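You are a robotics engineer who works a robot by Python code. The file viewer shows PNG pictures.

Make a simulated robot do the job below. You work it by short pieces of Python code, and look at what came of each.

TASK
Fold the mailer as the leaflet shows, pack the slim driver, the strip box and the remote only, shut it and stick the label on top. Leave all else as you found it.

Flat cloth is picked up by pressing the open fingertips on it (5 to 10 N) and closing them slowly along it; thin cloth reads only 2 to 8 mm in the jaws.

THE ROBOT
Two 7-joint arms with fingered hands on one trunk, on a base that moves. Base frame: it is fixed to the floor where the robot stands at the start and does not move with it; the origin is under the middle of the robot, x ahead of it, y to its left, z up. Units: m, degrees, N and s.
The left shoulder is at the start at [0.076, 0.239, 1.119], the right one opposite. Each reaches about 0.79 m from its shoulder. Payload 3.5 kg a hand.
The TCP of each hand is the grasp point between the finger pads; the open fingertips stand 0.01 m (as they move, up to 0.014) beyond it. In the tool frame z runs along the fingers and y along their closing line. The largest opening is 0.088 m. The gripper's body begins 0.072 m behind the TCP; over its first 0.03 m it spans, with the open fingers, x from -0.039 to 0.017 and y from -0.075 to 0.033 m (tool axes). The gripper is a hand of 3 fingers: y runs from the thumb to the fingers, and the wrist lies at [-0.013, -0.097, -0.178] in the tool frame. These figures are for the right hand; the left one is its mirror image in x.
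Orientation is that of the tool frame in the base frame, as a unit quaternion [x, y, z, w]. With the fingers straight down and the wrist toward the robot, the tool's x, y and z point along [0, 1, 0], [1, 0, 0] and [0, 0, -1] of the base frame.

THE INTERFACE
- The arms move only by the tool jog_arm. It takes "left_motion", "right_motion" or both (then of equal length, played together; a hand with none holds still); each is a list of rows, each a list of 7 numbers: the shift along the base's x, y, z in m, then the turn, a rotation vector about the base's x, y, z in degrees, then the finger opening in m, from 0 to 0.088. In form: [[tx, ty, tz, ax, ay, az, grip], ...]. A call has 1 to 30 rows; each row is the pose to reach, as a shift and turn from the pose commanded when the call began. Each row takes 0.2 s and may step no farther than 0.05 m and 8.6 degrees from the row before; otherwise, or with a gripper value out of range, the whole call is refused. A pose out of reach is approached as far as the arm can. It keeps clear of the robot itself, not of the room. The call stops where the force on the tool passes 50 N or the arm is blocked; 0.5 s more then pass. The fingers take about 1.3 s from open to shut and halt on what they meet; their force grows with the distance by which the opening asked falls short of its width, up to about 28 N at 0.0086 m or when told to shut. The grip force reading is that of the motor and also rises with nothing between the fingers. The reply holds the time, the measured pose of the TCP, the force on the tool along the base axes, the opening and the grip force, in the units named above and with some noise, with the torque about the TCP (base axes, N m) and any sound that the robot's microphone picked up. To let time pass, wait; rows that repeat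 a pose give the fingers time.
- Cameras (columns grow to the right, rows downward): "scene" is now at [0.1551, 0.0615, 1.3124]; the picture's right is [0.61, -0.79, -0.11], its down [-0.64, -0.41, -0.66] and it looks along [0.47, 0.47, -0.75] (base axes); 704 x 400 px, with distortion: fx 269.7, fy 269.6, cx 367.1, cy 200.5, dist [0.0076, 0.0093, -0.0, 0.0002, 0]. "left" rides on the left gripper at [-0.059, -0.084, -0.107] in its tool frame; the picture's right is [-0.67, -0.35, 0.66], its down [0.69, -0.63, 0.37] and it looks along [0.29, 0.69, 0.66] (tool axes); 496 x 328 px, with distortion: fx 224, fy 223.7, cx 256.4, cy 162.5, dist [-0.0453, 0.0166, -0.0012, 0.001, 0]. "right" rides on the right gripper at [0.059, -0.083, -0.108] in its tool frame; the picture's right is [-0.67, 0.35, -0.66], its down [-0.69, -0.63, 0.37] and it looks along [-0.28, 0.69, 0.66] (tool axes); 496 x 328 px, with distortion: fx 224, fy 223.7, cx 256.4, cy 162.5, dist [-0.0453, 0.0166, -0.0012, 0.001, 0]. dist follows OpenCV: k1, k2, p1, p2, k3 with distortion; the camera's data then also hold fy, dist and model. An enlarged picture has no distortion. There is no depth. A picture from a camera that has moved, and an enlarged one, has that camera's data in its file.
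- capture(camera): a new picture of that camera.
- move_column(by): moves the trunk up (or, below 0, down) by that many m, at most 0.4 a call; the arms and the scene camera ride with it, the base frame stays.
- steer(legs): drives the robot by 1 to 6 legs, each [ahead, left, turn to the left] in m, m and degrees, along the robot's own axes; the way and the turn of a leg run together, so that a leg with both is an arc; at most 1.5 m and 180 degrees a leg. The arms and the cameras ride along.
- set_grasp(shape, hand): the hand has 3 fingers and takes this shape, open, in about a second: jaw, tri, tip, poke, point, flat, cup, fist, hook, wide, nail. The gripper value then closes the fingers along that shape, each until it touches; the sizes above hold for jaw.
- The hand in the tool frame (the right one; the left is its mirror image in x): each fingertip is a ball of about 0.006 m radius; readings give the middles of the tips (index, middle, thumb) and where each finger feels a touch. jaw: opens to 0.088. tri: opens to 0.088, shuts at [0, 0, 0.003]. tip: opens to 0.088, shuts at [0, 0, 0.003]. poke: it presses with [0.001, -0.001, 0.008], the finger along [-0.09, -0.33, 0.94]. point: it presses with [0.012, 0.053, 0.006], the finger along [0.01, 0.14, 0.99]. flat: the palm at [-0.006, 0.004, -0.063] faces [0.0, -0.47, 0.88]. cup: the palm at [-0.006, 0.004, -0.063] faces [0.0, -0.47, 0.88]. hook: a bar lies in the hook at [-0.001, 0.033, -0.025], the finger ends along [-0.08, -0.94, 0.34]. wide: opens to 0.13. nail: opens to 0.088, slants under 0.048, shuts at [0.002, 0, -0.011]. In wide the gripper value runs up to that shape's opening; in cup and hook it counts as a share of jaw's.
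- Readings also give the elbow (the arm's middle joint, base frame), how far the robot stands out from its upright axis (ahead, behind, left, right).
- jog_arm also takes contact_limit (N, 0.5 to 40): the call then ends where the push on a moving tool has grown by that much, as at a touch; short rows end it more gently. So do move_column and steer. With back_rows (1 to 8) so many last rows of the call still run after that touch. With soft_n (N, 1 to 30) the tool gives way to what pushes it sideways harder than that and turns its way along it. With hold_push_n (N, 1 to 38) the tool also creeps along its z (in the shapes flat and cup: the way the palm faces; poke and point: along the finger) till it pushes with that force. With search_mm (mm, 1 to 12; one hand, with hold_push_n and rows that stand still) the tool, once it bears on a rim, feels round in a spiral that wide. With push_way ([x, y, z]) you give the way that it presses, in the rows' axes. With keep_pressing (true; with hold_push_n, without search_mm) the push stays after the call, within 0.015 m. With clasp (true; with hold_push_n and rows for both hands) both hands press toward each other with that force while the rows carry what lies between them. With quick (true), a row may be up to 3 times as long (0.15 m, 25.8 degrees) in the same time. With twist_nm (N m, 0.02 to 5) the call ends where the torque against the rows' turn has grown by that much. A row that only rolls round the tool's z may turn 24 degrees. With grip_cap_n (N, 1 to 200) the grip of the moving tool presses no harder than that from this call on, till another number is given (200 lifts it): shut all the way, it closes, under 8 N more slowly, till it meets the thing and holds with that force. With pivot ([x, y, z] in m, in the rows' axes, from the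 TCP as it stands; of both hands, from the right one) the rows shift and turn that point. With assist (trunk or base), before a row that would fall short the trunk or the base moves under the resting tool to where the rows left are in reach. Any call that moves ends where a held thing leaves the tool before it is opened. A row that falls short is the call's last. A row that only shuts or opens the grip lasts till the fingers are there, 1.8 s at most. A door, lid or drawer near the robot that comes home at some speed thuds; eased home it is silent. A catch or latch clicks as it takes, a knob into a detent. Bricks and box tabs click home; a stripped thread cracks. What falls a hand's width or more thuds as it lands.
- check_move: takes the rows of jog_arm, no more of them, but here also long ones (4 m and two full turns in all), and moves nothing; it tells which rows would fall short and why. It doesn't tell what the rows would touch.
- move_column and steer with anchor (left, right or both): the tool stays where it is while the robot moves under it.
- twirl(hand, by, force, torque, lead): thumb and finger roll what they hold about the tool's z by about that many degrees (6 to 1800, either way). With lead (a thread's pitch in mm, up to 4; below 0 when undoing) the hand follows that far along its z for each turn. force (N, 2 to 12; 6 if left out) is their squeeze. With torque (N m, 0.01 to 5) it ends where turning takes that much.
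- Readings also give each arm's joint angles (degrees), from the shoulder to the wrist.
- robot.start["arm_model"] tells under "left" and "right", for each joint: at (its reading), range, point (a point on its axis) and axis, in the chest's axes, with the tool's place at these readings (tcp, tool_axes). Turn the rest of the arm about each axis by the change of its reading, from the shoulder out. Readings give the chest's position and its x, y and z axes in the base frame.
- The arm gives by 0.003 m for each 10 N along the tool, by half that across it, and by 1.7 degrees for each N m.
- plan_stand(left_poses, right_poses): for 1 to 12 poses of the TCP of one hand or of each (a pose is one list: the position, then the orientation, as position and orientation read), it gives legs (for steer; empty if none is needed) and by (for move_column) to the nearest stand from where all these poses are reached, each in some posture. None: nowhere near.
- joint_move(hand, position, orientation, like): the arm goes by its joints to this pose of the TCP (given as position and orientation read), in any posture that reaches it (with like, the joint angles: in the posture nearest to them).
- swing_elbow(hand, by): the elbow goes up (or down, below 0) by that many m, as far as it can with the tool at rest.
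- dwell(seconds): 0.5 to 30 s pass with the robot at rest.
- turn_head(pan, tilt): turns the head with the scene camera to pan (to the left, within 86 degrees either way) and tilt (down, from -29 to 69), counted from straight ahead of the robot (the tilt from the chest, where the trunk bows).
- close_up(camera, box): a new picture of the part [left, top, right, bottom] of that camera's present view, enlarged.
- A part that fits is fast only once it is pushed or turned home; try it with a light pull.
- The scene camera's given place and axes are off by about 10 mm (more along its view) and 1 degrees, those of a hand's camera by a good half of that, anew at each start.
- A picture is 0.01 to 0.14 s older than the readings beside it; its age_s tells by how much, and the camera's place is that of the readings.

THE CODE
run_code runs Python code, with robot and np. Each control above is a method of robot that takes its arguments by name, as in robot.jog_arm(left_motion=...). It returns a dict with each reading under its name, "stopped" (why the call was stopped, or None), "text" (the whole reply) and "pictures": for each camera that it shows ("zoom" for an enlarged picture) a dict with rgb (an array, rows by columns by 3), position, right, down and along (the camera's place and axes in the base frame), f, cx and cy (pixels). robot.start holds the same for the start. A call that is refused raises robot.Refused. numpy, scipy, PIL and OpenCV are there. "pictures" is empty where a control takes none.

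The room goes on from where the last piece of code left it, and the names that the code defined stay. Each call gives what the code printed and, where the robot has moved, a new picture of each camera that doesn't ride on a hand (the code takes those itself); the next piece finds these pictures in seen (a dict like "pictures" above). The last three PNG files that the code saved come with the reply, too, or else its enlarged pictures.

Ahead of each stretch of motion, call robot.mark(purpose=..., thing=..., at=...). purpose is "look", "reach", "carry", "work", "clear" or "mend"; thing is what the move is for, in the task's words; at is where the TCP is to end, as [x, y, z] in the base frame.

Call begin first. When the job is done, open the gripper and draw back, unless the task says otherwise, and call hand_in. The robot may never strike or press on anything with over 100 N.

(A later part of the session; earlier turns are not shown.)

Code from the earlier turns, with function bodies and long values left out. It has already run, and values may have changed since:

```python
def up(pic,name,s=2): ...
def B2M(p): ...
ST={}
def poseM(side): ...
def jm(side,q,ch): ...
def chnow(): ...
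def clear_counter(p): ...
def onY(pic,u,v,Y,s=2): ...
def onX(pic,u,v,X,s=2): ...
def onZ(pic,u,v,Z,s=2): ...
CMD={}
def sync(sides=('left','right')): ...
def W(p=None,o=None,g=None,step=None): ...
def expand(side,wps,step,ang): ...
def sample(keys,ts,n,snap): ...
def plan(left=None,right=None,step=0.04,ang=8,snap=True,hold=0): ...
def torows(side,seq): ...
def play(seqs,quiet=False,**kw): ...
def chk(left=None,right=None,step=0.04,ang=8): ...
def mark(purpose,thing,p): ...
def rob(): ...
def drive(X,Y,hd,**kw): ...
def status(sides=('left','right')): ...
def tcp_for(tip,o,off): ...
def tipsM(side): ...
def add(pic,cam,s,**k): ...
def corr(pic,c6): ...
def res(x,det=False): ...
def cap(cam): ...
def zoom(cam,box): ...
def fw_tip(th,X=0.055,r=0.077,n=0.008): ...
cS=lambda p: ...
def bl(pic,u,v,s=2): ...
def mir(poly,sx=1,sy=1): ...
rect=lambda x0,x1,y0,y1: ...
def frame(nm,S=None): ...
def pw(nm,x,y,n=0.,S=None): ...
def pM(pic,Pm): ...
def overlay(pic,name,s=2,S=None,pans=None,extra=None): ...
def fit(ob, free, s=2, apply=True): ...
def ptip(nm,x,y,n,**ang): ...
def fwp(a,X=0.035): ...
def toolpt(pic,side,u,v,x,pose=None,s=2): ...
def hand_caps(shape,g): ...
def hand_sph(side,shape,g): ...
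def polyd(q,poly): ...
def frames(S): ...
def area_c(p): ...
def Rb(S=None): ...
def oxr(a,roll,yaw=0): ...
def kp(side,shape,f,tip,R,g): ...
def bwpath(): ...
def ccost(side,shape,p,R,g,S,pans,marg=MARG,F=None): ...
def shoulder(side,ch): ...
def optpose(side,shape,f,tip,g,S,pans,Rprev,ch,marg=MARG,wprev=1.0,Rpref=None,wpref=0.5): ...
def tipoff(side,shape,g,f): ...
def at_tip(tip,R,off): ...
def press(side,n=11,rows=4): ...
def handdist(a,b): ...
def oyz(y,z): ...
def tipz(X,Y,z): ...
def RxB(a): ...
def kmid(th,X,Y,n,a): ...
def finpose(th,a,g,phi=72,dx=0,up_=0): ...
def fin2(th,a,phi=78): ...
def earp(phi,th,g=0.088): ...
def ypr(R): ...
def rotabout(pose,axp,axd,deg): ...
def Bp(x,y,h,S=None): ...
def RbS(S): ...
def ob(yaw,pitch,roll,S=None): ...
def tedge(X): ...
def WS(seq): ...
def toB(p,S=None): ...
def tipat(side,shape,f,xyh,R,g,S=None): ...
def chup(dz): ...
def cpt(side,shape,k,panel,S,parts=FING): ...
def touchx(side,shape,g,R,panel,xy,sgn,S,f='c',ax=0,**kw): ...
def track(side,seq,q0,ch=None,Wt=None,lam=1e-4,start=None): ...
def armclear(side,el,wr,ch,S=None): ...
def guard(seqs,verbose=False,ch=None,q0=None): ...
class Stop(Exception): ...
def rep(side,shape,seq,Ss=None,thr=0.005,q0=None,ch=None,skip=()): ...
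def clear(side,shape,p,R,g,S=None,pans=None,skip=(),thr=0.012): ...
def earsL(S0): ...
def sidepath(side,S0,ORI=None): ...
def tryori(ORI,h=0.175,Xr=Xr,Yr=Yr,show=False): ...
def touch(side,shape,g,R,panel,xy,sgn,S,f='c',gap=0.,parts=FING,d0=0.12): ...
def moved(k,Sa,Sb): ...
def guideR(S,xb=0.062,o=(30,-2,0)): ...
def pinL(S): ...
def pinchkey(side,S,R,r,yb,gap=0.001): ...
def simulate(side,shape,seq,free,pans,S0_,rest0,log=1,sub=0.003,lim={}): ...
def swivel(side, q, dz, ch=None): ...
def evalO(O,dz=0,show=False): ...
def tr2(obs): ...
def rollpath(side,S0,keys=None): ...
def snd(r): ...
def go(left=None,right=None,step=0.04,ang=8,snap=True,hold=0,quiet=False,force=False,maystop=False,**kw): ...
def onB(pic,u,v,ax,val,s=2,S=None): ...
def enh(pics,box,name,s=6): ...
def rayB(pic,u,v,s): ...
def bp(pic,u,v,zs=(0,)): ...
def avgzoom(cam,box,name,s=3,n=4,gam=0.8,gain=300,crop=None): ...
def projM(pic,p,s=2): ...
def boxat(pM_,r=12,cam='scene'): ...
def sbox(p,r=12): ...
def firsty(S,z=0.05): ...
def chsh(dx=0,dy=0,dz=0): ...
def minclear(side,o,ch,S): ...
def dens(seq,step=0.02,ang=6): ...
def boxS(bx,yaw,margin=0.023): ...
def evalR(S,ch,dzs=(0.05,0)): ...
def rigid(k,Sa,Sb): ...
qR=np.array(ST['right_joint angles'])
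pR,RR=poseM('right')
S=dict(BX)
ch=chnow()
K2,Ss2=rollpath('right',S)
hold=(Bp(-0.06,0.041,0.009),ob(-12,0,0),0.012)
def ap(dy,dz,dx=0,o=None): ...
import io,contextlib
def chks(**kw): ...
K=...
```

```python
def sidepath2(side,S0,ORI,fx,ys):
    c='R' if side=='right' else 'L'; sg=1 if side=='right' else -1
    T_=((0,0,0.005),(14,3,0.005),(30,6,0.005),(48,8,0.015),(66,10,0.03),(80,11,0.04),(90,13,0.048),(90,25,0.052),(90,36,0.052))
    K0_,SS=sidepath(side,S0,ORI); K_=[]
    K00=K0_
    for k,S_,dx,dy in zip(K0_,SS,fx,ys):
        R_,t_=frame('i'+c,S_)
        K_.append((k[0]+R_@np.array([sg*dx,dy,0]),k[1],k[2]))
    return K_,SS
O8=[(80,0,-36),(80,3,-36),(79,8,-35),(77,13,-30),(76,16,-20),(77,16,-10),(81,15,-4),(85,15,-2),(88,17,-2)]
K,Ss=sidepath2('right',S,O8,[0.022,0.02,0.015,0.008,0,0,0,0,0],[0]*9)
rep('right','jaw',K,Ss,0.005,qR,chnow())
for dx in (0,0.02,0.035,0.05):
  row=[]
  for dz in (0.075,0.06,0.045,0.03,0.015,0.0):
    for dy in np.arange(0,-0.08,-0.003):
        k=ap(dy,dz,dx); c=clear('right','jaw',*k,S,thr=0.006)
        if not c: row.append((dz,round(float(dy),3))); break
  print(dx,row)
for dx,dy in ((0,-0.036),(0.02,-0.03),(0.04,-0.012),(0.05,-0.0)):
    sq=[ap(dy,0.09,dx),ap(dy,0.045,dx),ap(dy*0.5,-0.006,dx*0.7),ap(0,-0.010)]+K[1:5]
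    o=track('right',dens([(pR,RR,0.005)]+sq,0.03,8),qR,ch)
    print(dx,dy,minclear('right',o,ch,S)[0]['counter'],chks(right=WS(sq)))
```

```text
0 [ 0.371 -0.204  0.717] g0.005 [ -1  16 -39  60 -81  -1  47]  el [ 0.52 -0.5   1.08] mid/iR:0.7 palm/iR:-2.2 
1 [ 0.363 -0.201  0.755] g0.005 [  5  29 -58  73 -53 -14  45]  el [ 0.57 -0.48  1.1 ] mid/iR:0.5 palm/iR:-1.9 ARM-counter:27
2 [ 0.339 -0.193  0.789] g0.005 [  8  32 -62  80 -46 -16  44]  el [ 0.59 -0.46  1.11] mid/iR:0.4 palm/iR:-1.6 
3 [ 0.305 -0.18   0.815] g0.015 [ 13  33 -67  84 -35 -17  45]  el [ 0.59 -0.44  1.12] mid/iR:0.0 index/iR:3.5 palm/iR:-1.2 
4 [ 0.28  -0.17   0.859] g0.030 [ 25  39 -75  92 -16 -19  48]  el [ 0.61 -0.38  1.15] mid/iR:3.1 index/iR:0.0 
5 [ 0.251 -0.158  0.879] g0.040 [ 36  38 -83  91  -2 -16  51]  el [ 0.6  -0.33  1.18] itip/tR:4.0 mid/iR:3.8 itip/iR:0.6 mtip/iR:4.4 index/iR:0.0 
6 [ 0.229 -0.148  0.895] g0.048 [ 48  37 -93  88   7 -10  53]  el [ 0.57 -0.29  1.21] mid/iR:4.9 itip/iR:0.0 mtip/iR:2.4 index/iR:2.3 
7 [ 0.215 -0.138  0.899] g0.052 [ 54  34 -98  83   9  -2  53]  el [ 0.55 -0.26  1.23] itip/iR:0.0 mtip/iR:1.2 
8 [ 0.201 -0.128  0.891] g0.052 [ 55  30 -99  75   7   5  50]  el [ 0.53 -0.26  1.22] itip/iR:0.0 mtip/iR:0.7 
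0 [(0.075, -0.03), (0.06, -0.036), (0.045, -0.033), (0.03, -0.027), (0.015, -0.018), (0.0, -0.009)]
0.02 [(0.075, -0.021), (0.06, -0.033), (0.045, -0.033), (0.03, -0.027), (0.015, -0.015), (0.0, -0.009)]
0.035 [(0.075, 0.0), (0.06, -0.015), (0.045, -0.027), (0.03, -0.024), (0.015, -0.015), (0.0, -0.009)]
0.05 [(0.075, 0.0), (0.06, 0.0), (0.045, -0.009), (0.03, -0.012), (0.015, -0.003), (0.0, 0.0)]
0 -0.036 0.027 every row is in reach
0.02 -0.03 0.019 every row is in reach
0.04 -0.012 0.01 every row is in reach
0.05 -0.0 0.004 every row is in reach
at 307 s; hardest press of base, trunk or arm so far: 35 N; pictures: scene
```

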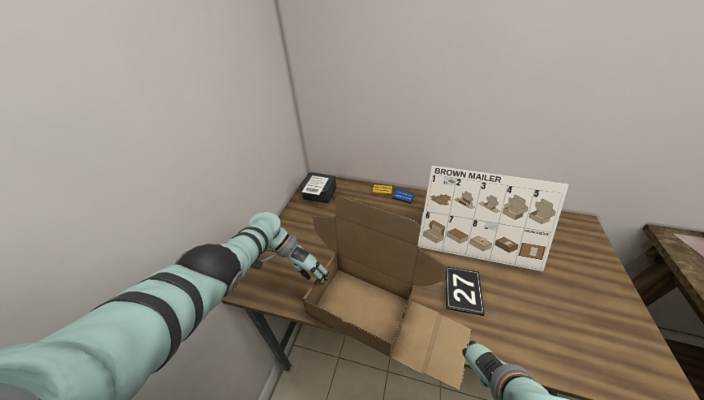

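```python
for sh_ in (0.008,0.013,0.018):
    K,Ss=sidepath2('right',S,O8,[sh_,sh_,sh_*0.7,sh_*0.3,0,0,0,0,0],[0]*9)
    sq=[ap(-0.034,0.10,0),ap(-0.037,0.052,0),ap(-0.024,0.015,0),ap(-0.012,-0.006,0),ap(0,-0.009)]+K[1:5]
    o=track('right',dens([(pR,RR,0.005)]+sq,0.03,8),qR,ch)
    print(sh_,minclear('right',o,ch,S)[0]['counter'],chks(right=WS(sq)))
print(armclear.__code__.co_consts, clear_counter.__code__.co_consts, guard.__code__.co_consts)
```

```text
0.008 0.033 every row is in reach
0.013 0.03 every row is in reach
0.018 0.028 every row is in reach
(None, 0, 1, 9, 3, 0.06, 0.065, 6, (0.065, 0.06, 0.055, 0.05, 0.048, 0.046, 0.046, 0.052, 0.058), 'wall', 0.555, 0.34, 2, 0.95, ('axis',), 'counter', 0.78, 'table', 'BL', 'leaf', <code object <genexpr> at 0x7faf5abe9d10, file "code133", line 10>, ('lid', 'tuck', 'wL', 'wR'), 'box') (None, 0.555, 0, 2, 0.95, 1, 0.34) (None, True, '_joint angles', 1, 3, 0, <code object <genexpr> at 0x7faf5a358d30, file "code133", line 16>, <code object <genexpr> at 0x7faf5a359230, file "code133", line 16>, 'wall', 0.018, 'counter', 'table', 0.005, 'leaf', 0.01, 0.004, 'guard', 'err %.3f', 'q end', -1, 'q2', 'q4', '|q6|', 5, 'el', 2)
at 307 s; hardest press of base, trunk or arm so far: 35 N; pictures: scene
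```

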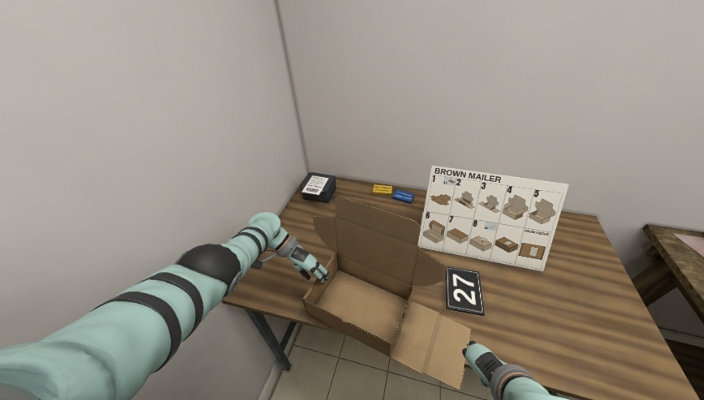

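```python
sh_=0.011
K,Ss=sidepath2('right',S,O8,[sh_,sh_,sh_*0.7,sh_*0.3,0,0,0,0,0],[0]*9)
a1=ap(-0.034,0.11,0)
seqL=[W(Bp(-0.115,-0.035,0.112),ob(-72,8,0),0.025),W(Bp(-0.07,0.0,0.105),ob(-28,0,0),0.012),W(Bp(-0.06,0.033,0.04),hold[1],0.012),W(Bp(-0.06,0.040,0.012),hold[1],0.012,step=0.015)]
seqR=[W(a1[0],a1[1],0.005)]
mark('reach','mailer: floor and right side flap',a1[0])
r=go(left=seqL,right=seqR)
press('left',20,5)
zw=zoom('scene',[270,190,520,400]); overlay(zw,'z1.png',2)
```

```text
t 310.7 stopped: None
left p [ 0.0344 -0.0137  0.7945] ypr [-24.9   0.1   0.1] F [-0.6  0.1 -0.6] w 0.0117 gf 0.0 el [-0.05 -0.34  1.12] q [ 30   8 -17  38  45 -34 -18]
right p [ 0.3521 -0.2343  0.8263] ypr [ 67.3  -0.4 -35.8] F [ 0.3 -0.5 -0.1] w 0.0068 gf 0.0 el [ 0.62 -0.48  1.12] q [  5  40 -66 100 -21 -38  31]
t 312.2 stopped: None
left p [ 0.0341 -0.0134  0.7918] ypr [-24.9   0.1   0.1] F [-2.3 -3.4 18.8] w 0.0144 gf 2.7 el [-0.05 -0.33  1.13] q [ 32   8 -17  34  48 -32 -22]
  > left_touch: [[-0.0089, 0.0127, 0.0098], [0.0106, 0.0431, -0.0257], [-0.0027, -0.0154, 0.0103]]
at 312 s; hardest press of base, trunk or arm so far: 35 N; pictures: scene, z1.png
```

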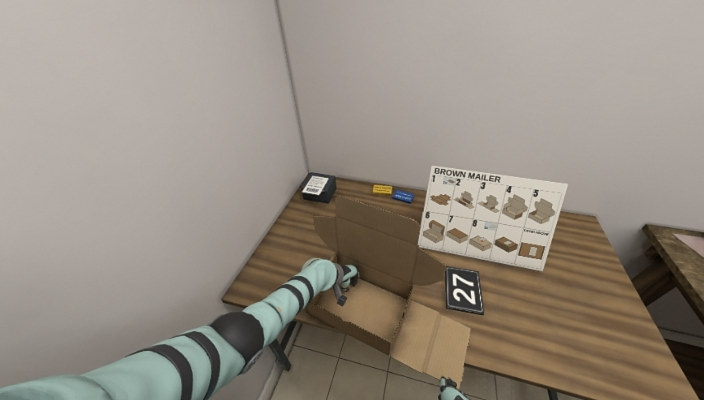

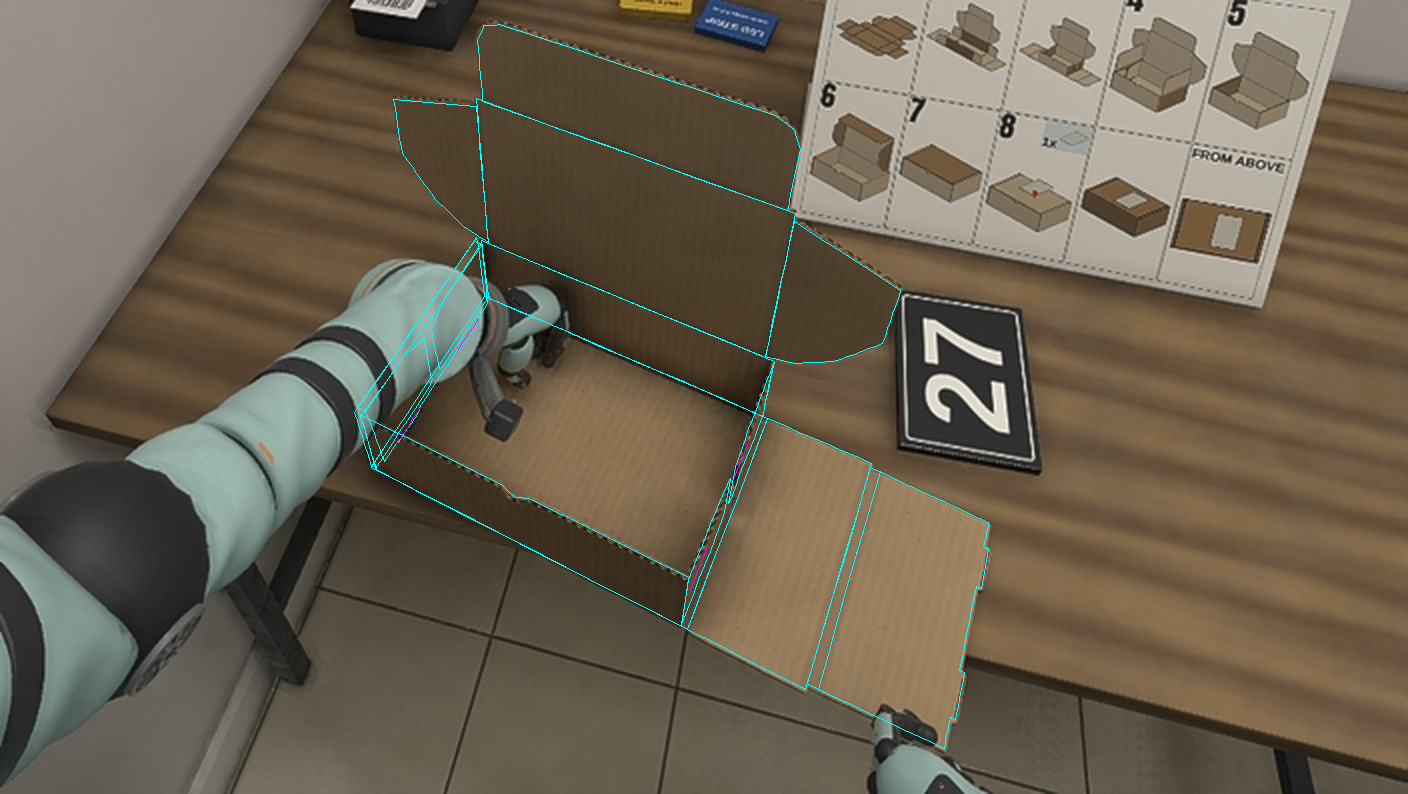

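```python
sq=[ap(-0.037,0.052,0),ap(-0.024,0.015,0),ap(-0.012,-0.006,0),ap(0,-0.009)]+K[1:5]
mark('work','mailer: right side wall',K[4][0])
r=go(right=WS(sq),step=0.022)
zw=zoom('scene',[330,220,530,400]); Sx=dict(Ss[4]); overlay(zw,'z1.png',2,Sx)
pl_=cap('left'); up(pl_,'l.png',2)
```

```text
t 317.2 stopped: None
right p [ 0.2803 -0.1703  0.8591] ypr [ 63.1  15.9 -20.1] F [ 1.2 -0.1 -0.3] w 0.0279 gf 0.0 el [ 0.61 -0.39  1.15] q [ 24  39 -74  93 -14 -20  44]
  > left_touch: [[-0.0086, 0.0129, 0.0094], [0.0113, 0.0429, -0.026], [-0.0029, -0.016, 0.0097]]
  > right_touch: [-, [-0.0079, 0.0484, -0.0279], -]
at 317 s; hardest press of base, trunk or arm so far: 35 N; pictures: scene, z1.png, l.png
```

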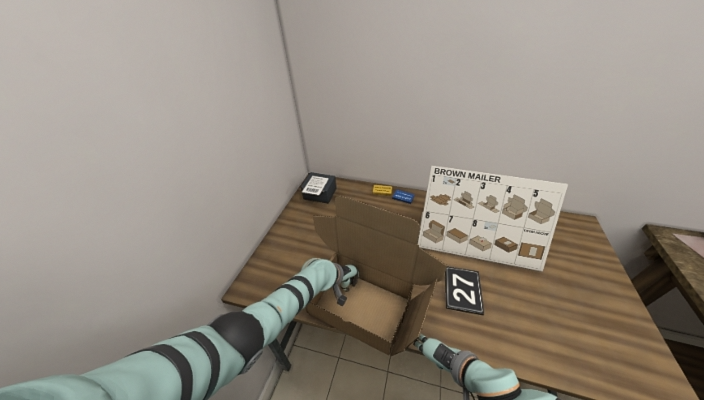

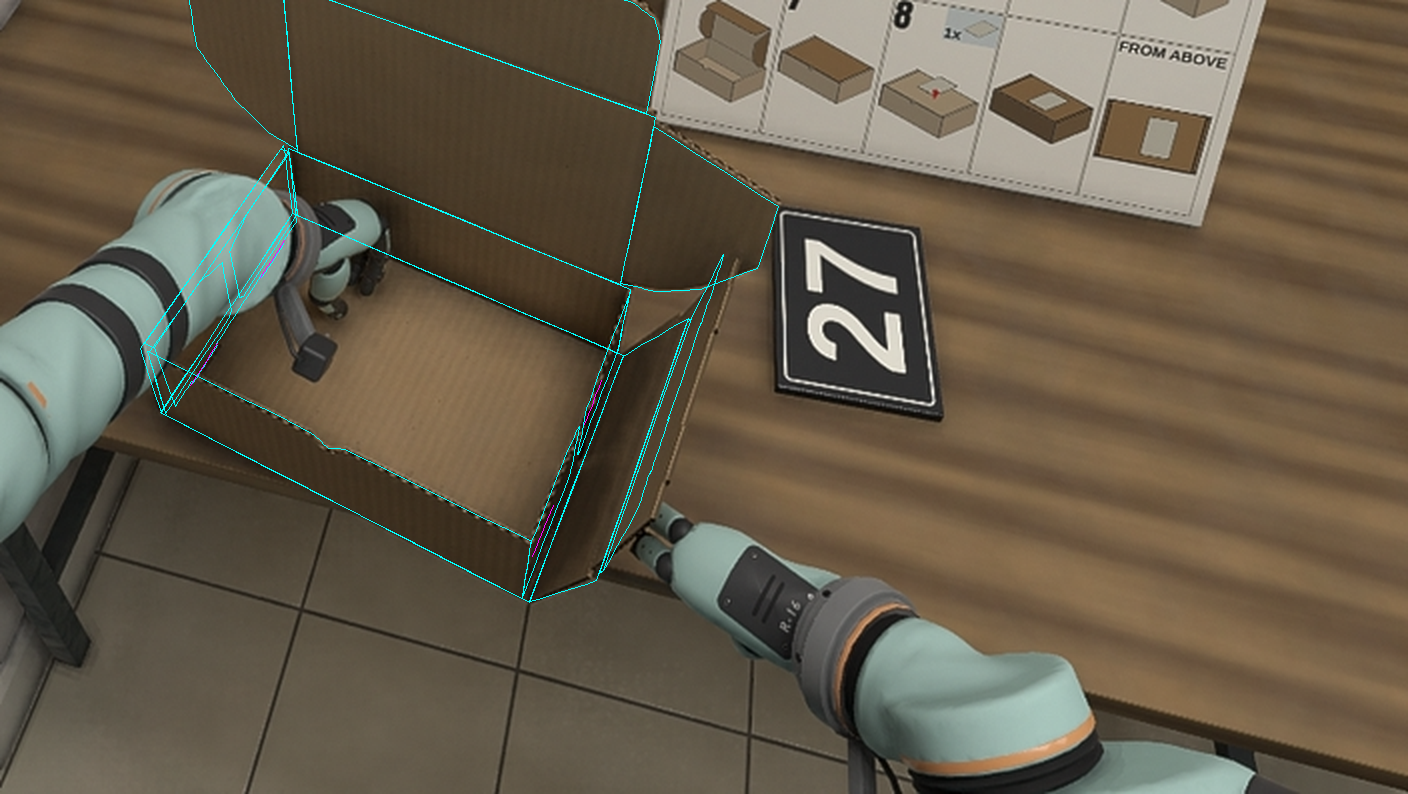

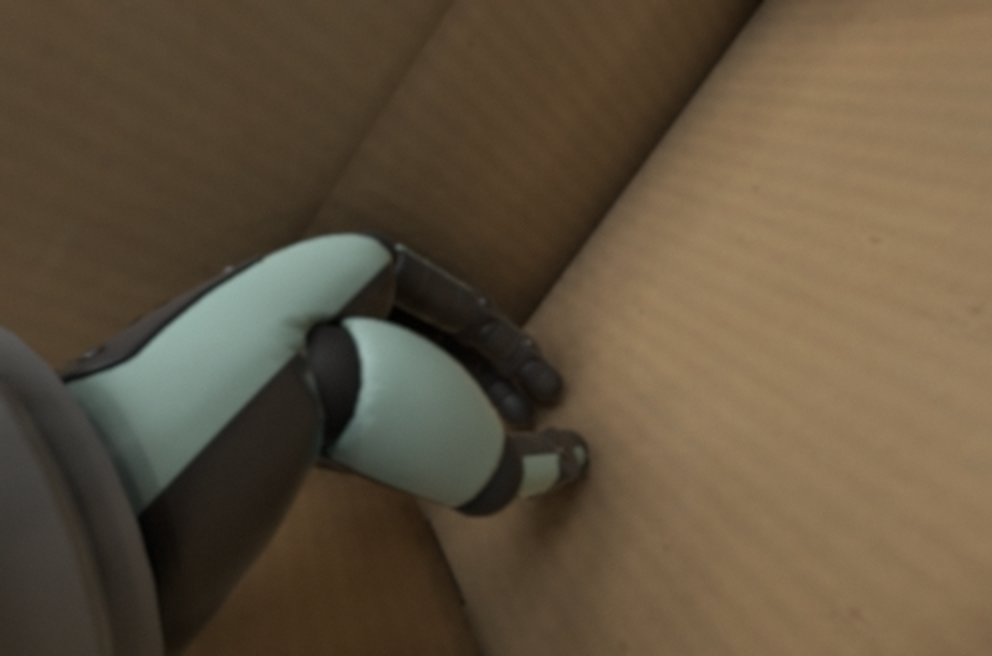

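```python
mark('work','mailer: right side wall and inner flap',K[8][0])
r=go(right=WS(K[5:]),step=0.02,contact_limit=10,maystop=True)
zw=zoom('scene',[330,220,530,400]); overlay(zw,'z1.png',2,Ss[8]); up(zw,'z2.png',2)
pr_=cap('right'); up(pr_,'r.png',2)
```

```text
t 322.0 stopped: None
right p [ 0.2012 -0.1283  0.8926] ypr [75.1 17.  -2. ] F [ 1.4 -1.2  2.6] w 0.0551 gf 0.1 el [ 0.53 -0.26  1.22] q [ 55  30 -99  76  11   5  47]
  > left_touch: [[-0.0079, 0.0115, 0.0102], [0.0061, 0.0101, 0.0097], [-0.0029, -0.0168, 0.0105]]
  > right_touch: [[0.0082, 0.0374, 0.0098], -, -]
at 322 s; hardest press of base, trunk or arm so far: 35 N; pictures: scene, z1.png, z2.png, r.png
```

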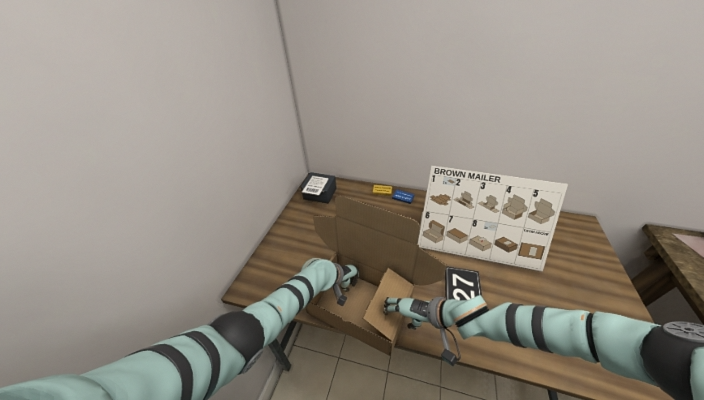

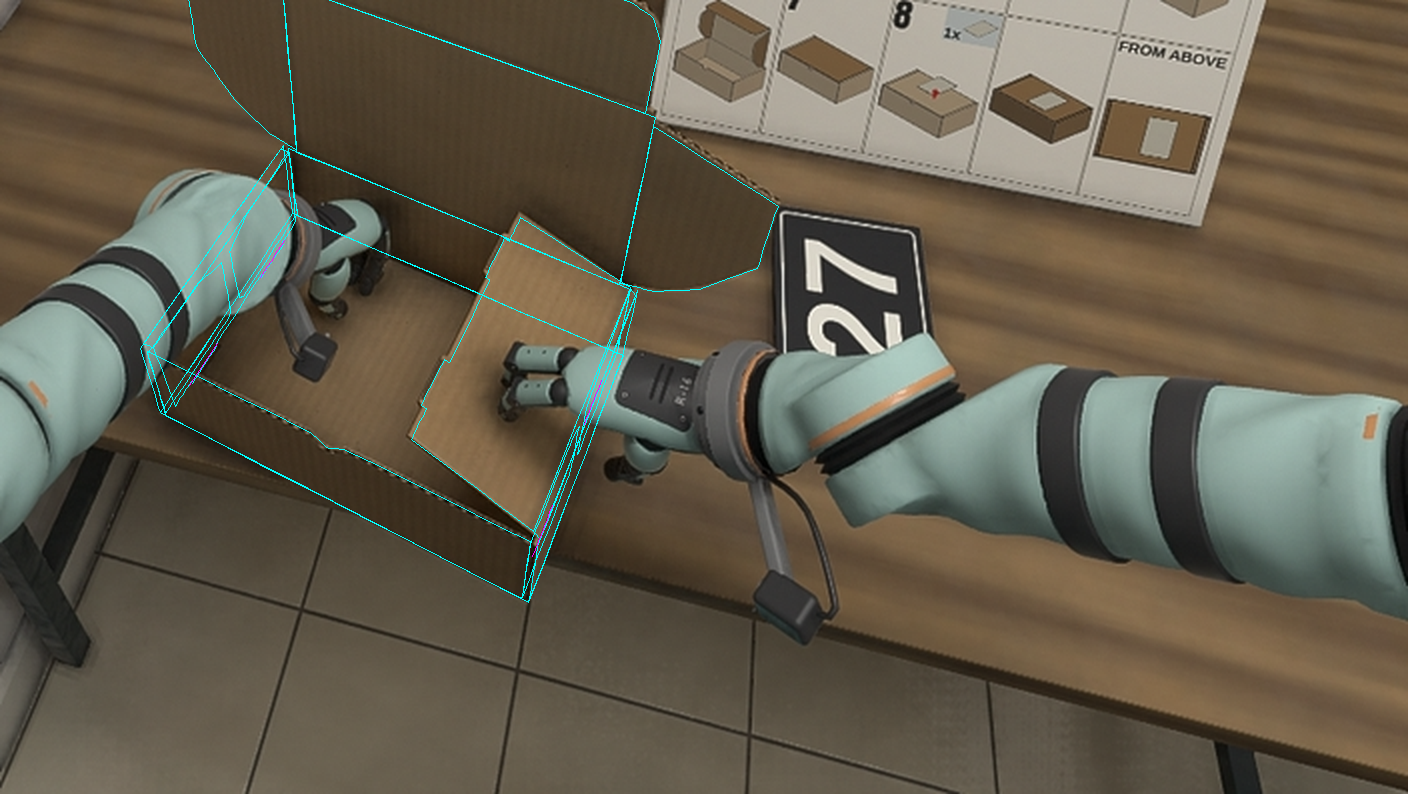

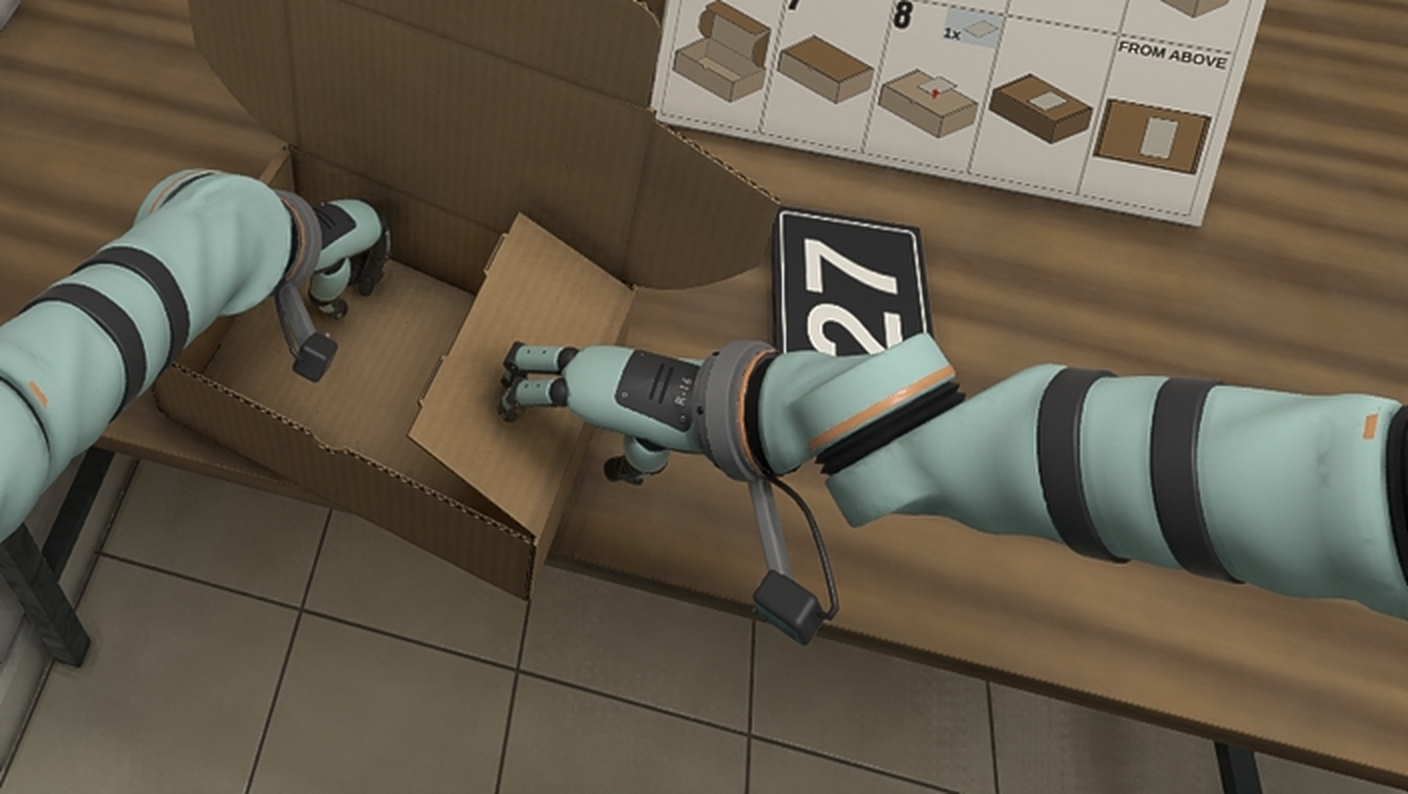

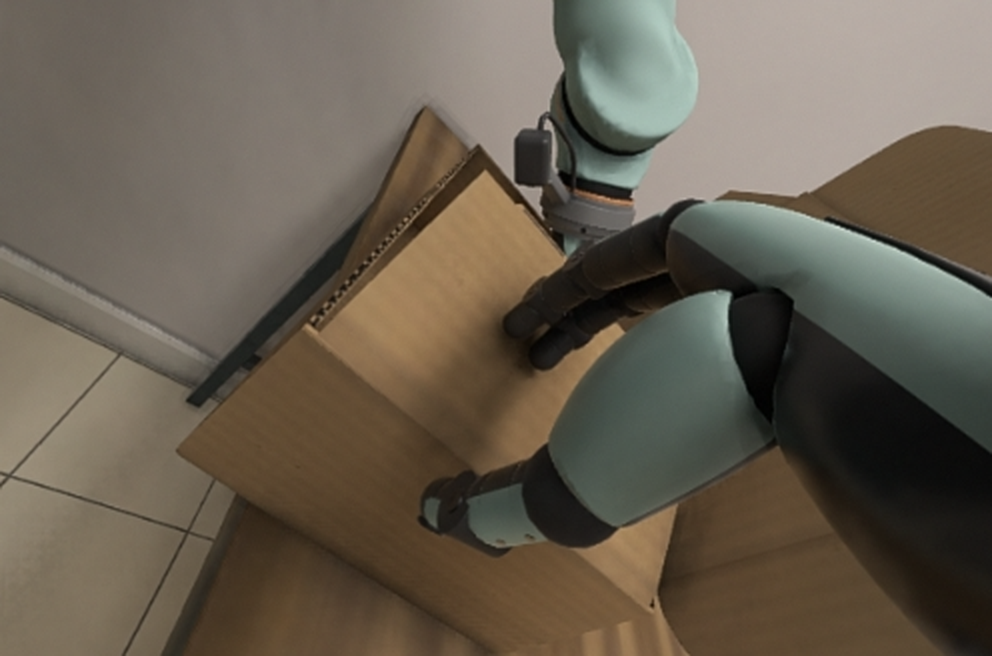

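```python
zr=avgzoom('right',[135,140,185,180],'z1.png',s=3,gam=0.7,gain=330)
print(toB(B2M(np.array(zr['position']))))
pic=cap('scene'); zq=avgzoom('scene',sbox(Bp(0.125,-0.08,0.088),10),'z2.png',s=2,gam=0.7,gain=330)
zq=avgzoom('scene',sbox(Bp(0.125,0.08,0.088),10),'z3.png',s=2,gam=0.7,gain=330)
```

```text
[ 0.227 -0.095  0.183]
at 322 s; hardest press of base, trunk or arm so far: 35 N; pictures: z1.png, z2.png, z3.png
```

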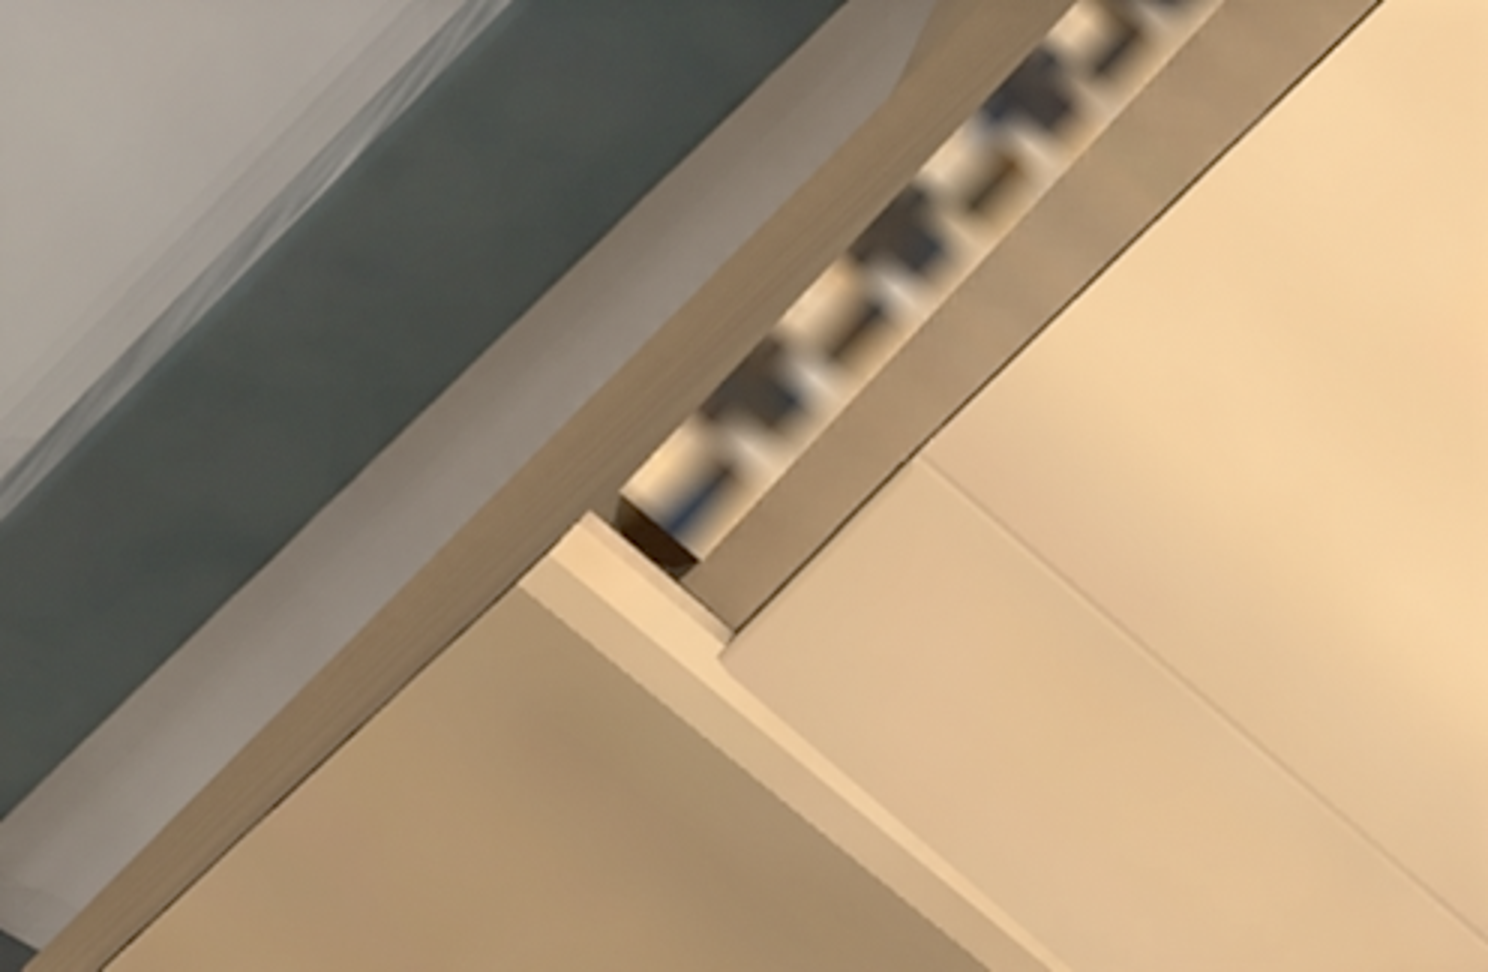

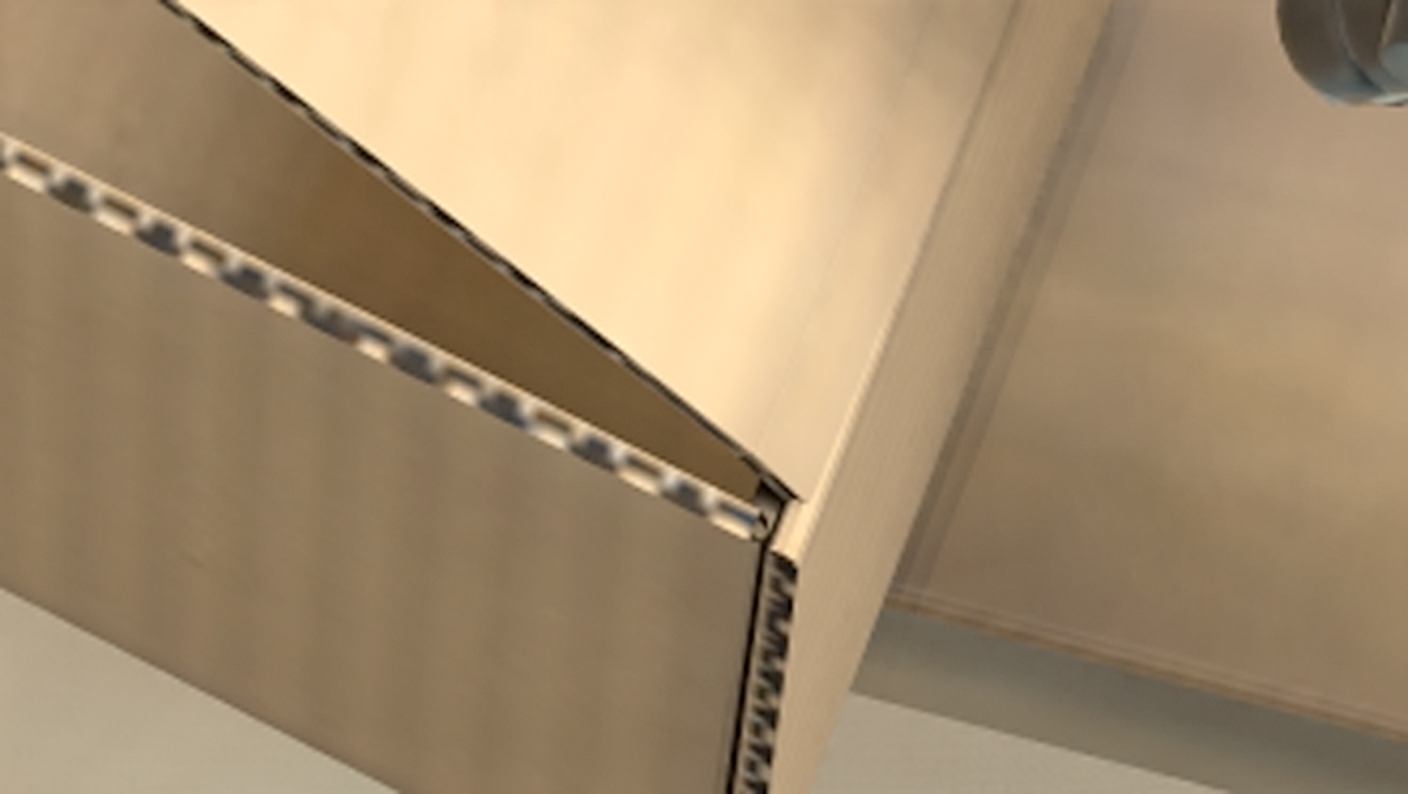

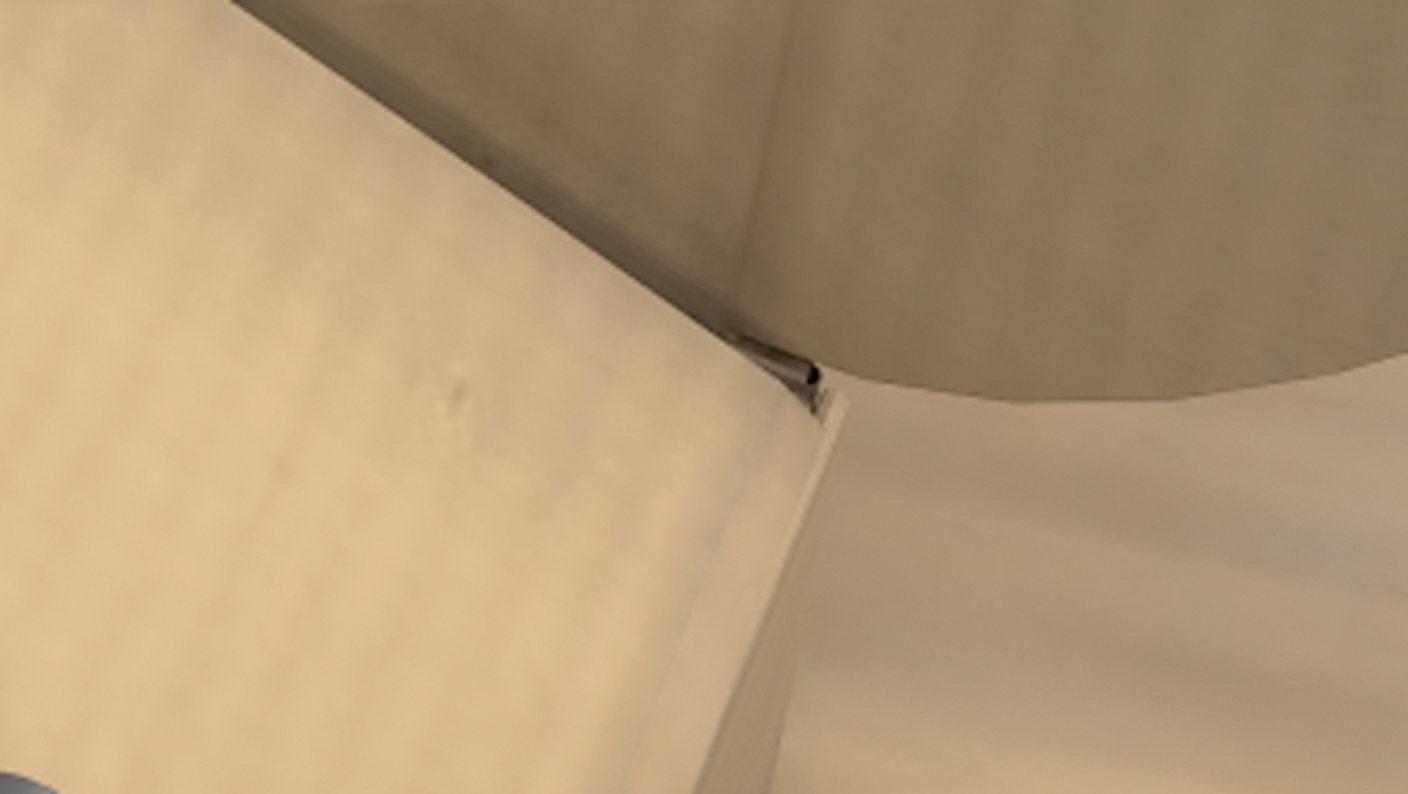

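```python
K2,Ss2=rollpath('right',S)
kf=(Bp(0.1320,-0.025,0.0305),ob(88,10.8,-2),0.012)
sq=K2[:5]+[(Bp(0.130,-0.025,0.040),ob(88,10,-3),0.017),kf]
rep('right','jaw',sq[-2:],[Ss2[-1]]*2,0.004,np.array(ST['right_joint angles']),chnow())
mark('work','mailer: right inner flap',kf[0])
r=go(right=WS(sq),step=0.012,contact_limit=12,maystop=True)
print(toB(poseM('right')[0]))
zw=zoom('scene',[330,220,530,400]); up(zw,'z2.png',2)
pr_=cap('right'); up(pr_,'r.png',2)
```

```text
0 [ 0.204 -0.12   0.822] g0.017 [  54   18 -107   55   10   11   49]  el [ 0.48 -0.27  1.2 ] ttip/sR:2.0 itip/iR:3.0 mtip/iR:2.5 
1 [ 0.206 -0.121  0.812] g0.012 [  53   16 -107   50    9   15   47]  el [ 0.47 -0.27  1.19] itip/eFR:2.3 mtip/eFR:1.8 ttip/sR:1.4 palm/tR:3.6 itip/iR:-1.7 mtip/iR:-2.1 palm/iR:3.6 
t 325.7 stopped: stopped in row 11 (right hand): the held thing left the tool; the commanded pose is now the measured one
right p [ 0.1958 -0.1187  0.8292] ypr [77.2  9.4 -3.8] F [ 0.3 -1.7  0.3] w 0.0292 gf 9.1 el [ 0.47 -0.25  1.21] q [  57   18 -109   57   10   10   50]
  > left_touch: [[-0.0079, 0.0129, 0.0091], [0.0115, 0.0423, -0.0258], [-0.0027, -0.0162, 0.0096]]
  > right_touch: [[0.0053, 0.0163, 0.0045], [-0.0097, 0.0165, 0.0042], [0.0014, -0.0135, 0.003]]
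[ 0.1215 -0.0253  0.0472]
at 326 s; hardest press of base, trunk or arm so far: 35 N; pictures: scene, z2.png, r.png
```

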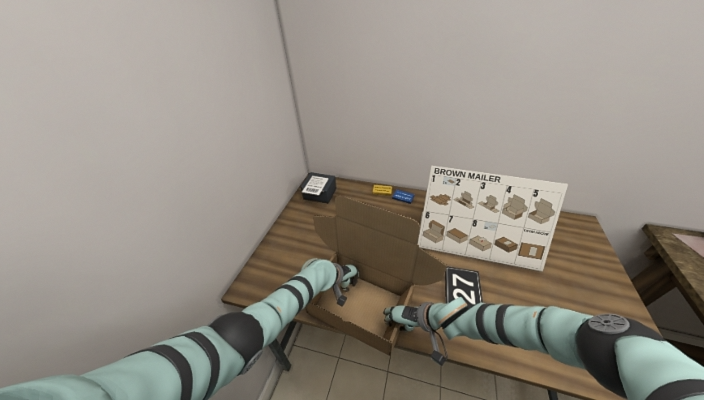

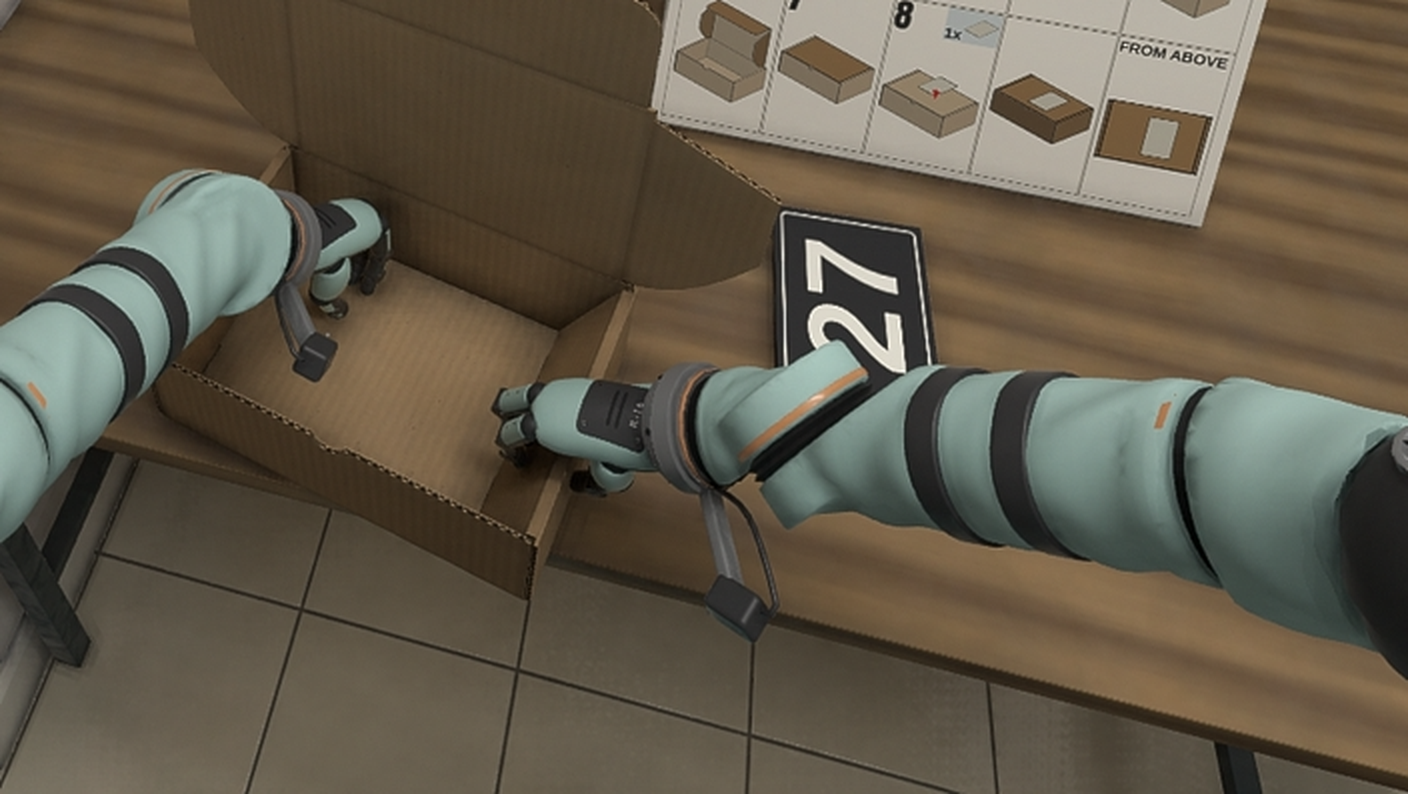

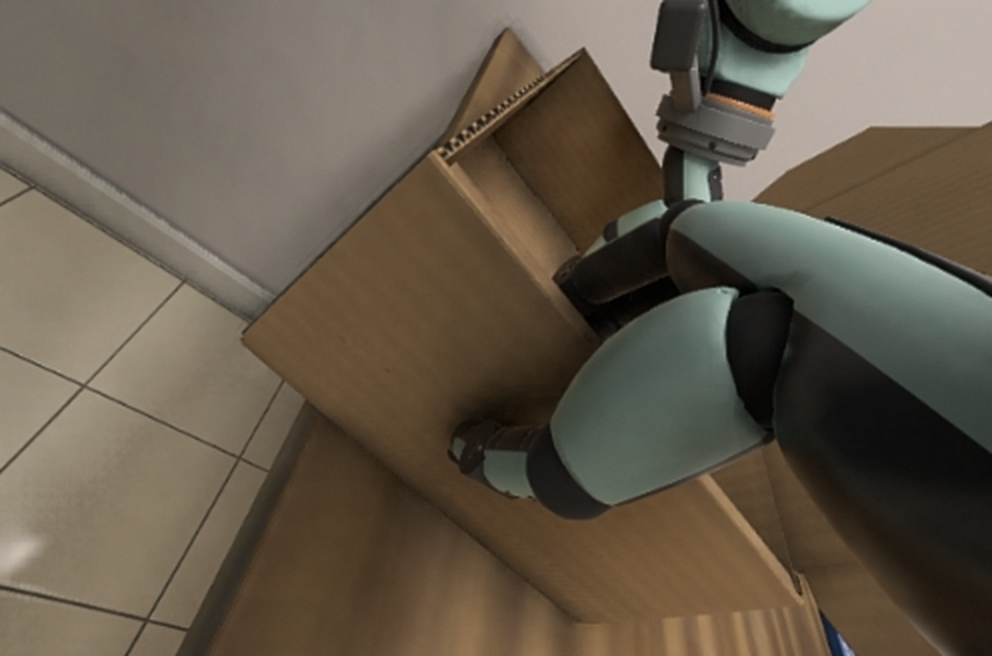

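```python
sync(('right',)); CMD['right']=(CMD['right'][0],CMD['right'][1],0.027)
sq=[(Bp(0.1265,-0.025,0.044),ob(89,9.5,-3.5),0.021),(Bp(0.130,-0.025,0.038),ob(88,10,-3),0.016),kf]
mark('work','mailer: right inner flap',kf[0])
r=go(right=WS(sq),step=0.005,maystop=True,grip_cap_n=12)
print(toB(poseM('right')[0]))
pic=cap('scene')
zq=avgzoom('scene',sbox(Bp(0.11,-0.02,0.04),32),'z2.png',s=2,gam=0.7,gain=330)
zr=avgzoom('right',[190,30,260,90],'z1.png',s=3,gam=0.7,gain=330)
```

```text
t 328.0 stopped: None
right p [ 0.2022 -0.121   0.8244] ypr [75.1 11.9 -2.1] F [-5.9  1.  24.5] w 0.0248 gf 11.7 el [ 0.48 -0.27  1.19] q [  53   18 -106   55    9   14   47]
  > left_touch: [[-0.0083, 0.0116, 0.0105], [0.0068, 0.011, 0.01], [-0.0035, -0.0152, 0.0096]]
  > right_touch: [[0.0047, 0.0177, 0.003], [-0.0097, 0.0174, 0.0034], [-0.0004, -0.0065, 0.001]]
[ 0.1283 -0.0261  0.0424]
at 328 s; hardest press of base, trunk or arm so far: 35 N; pictures: scene, z2.png, z1.png
```

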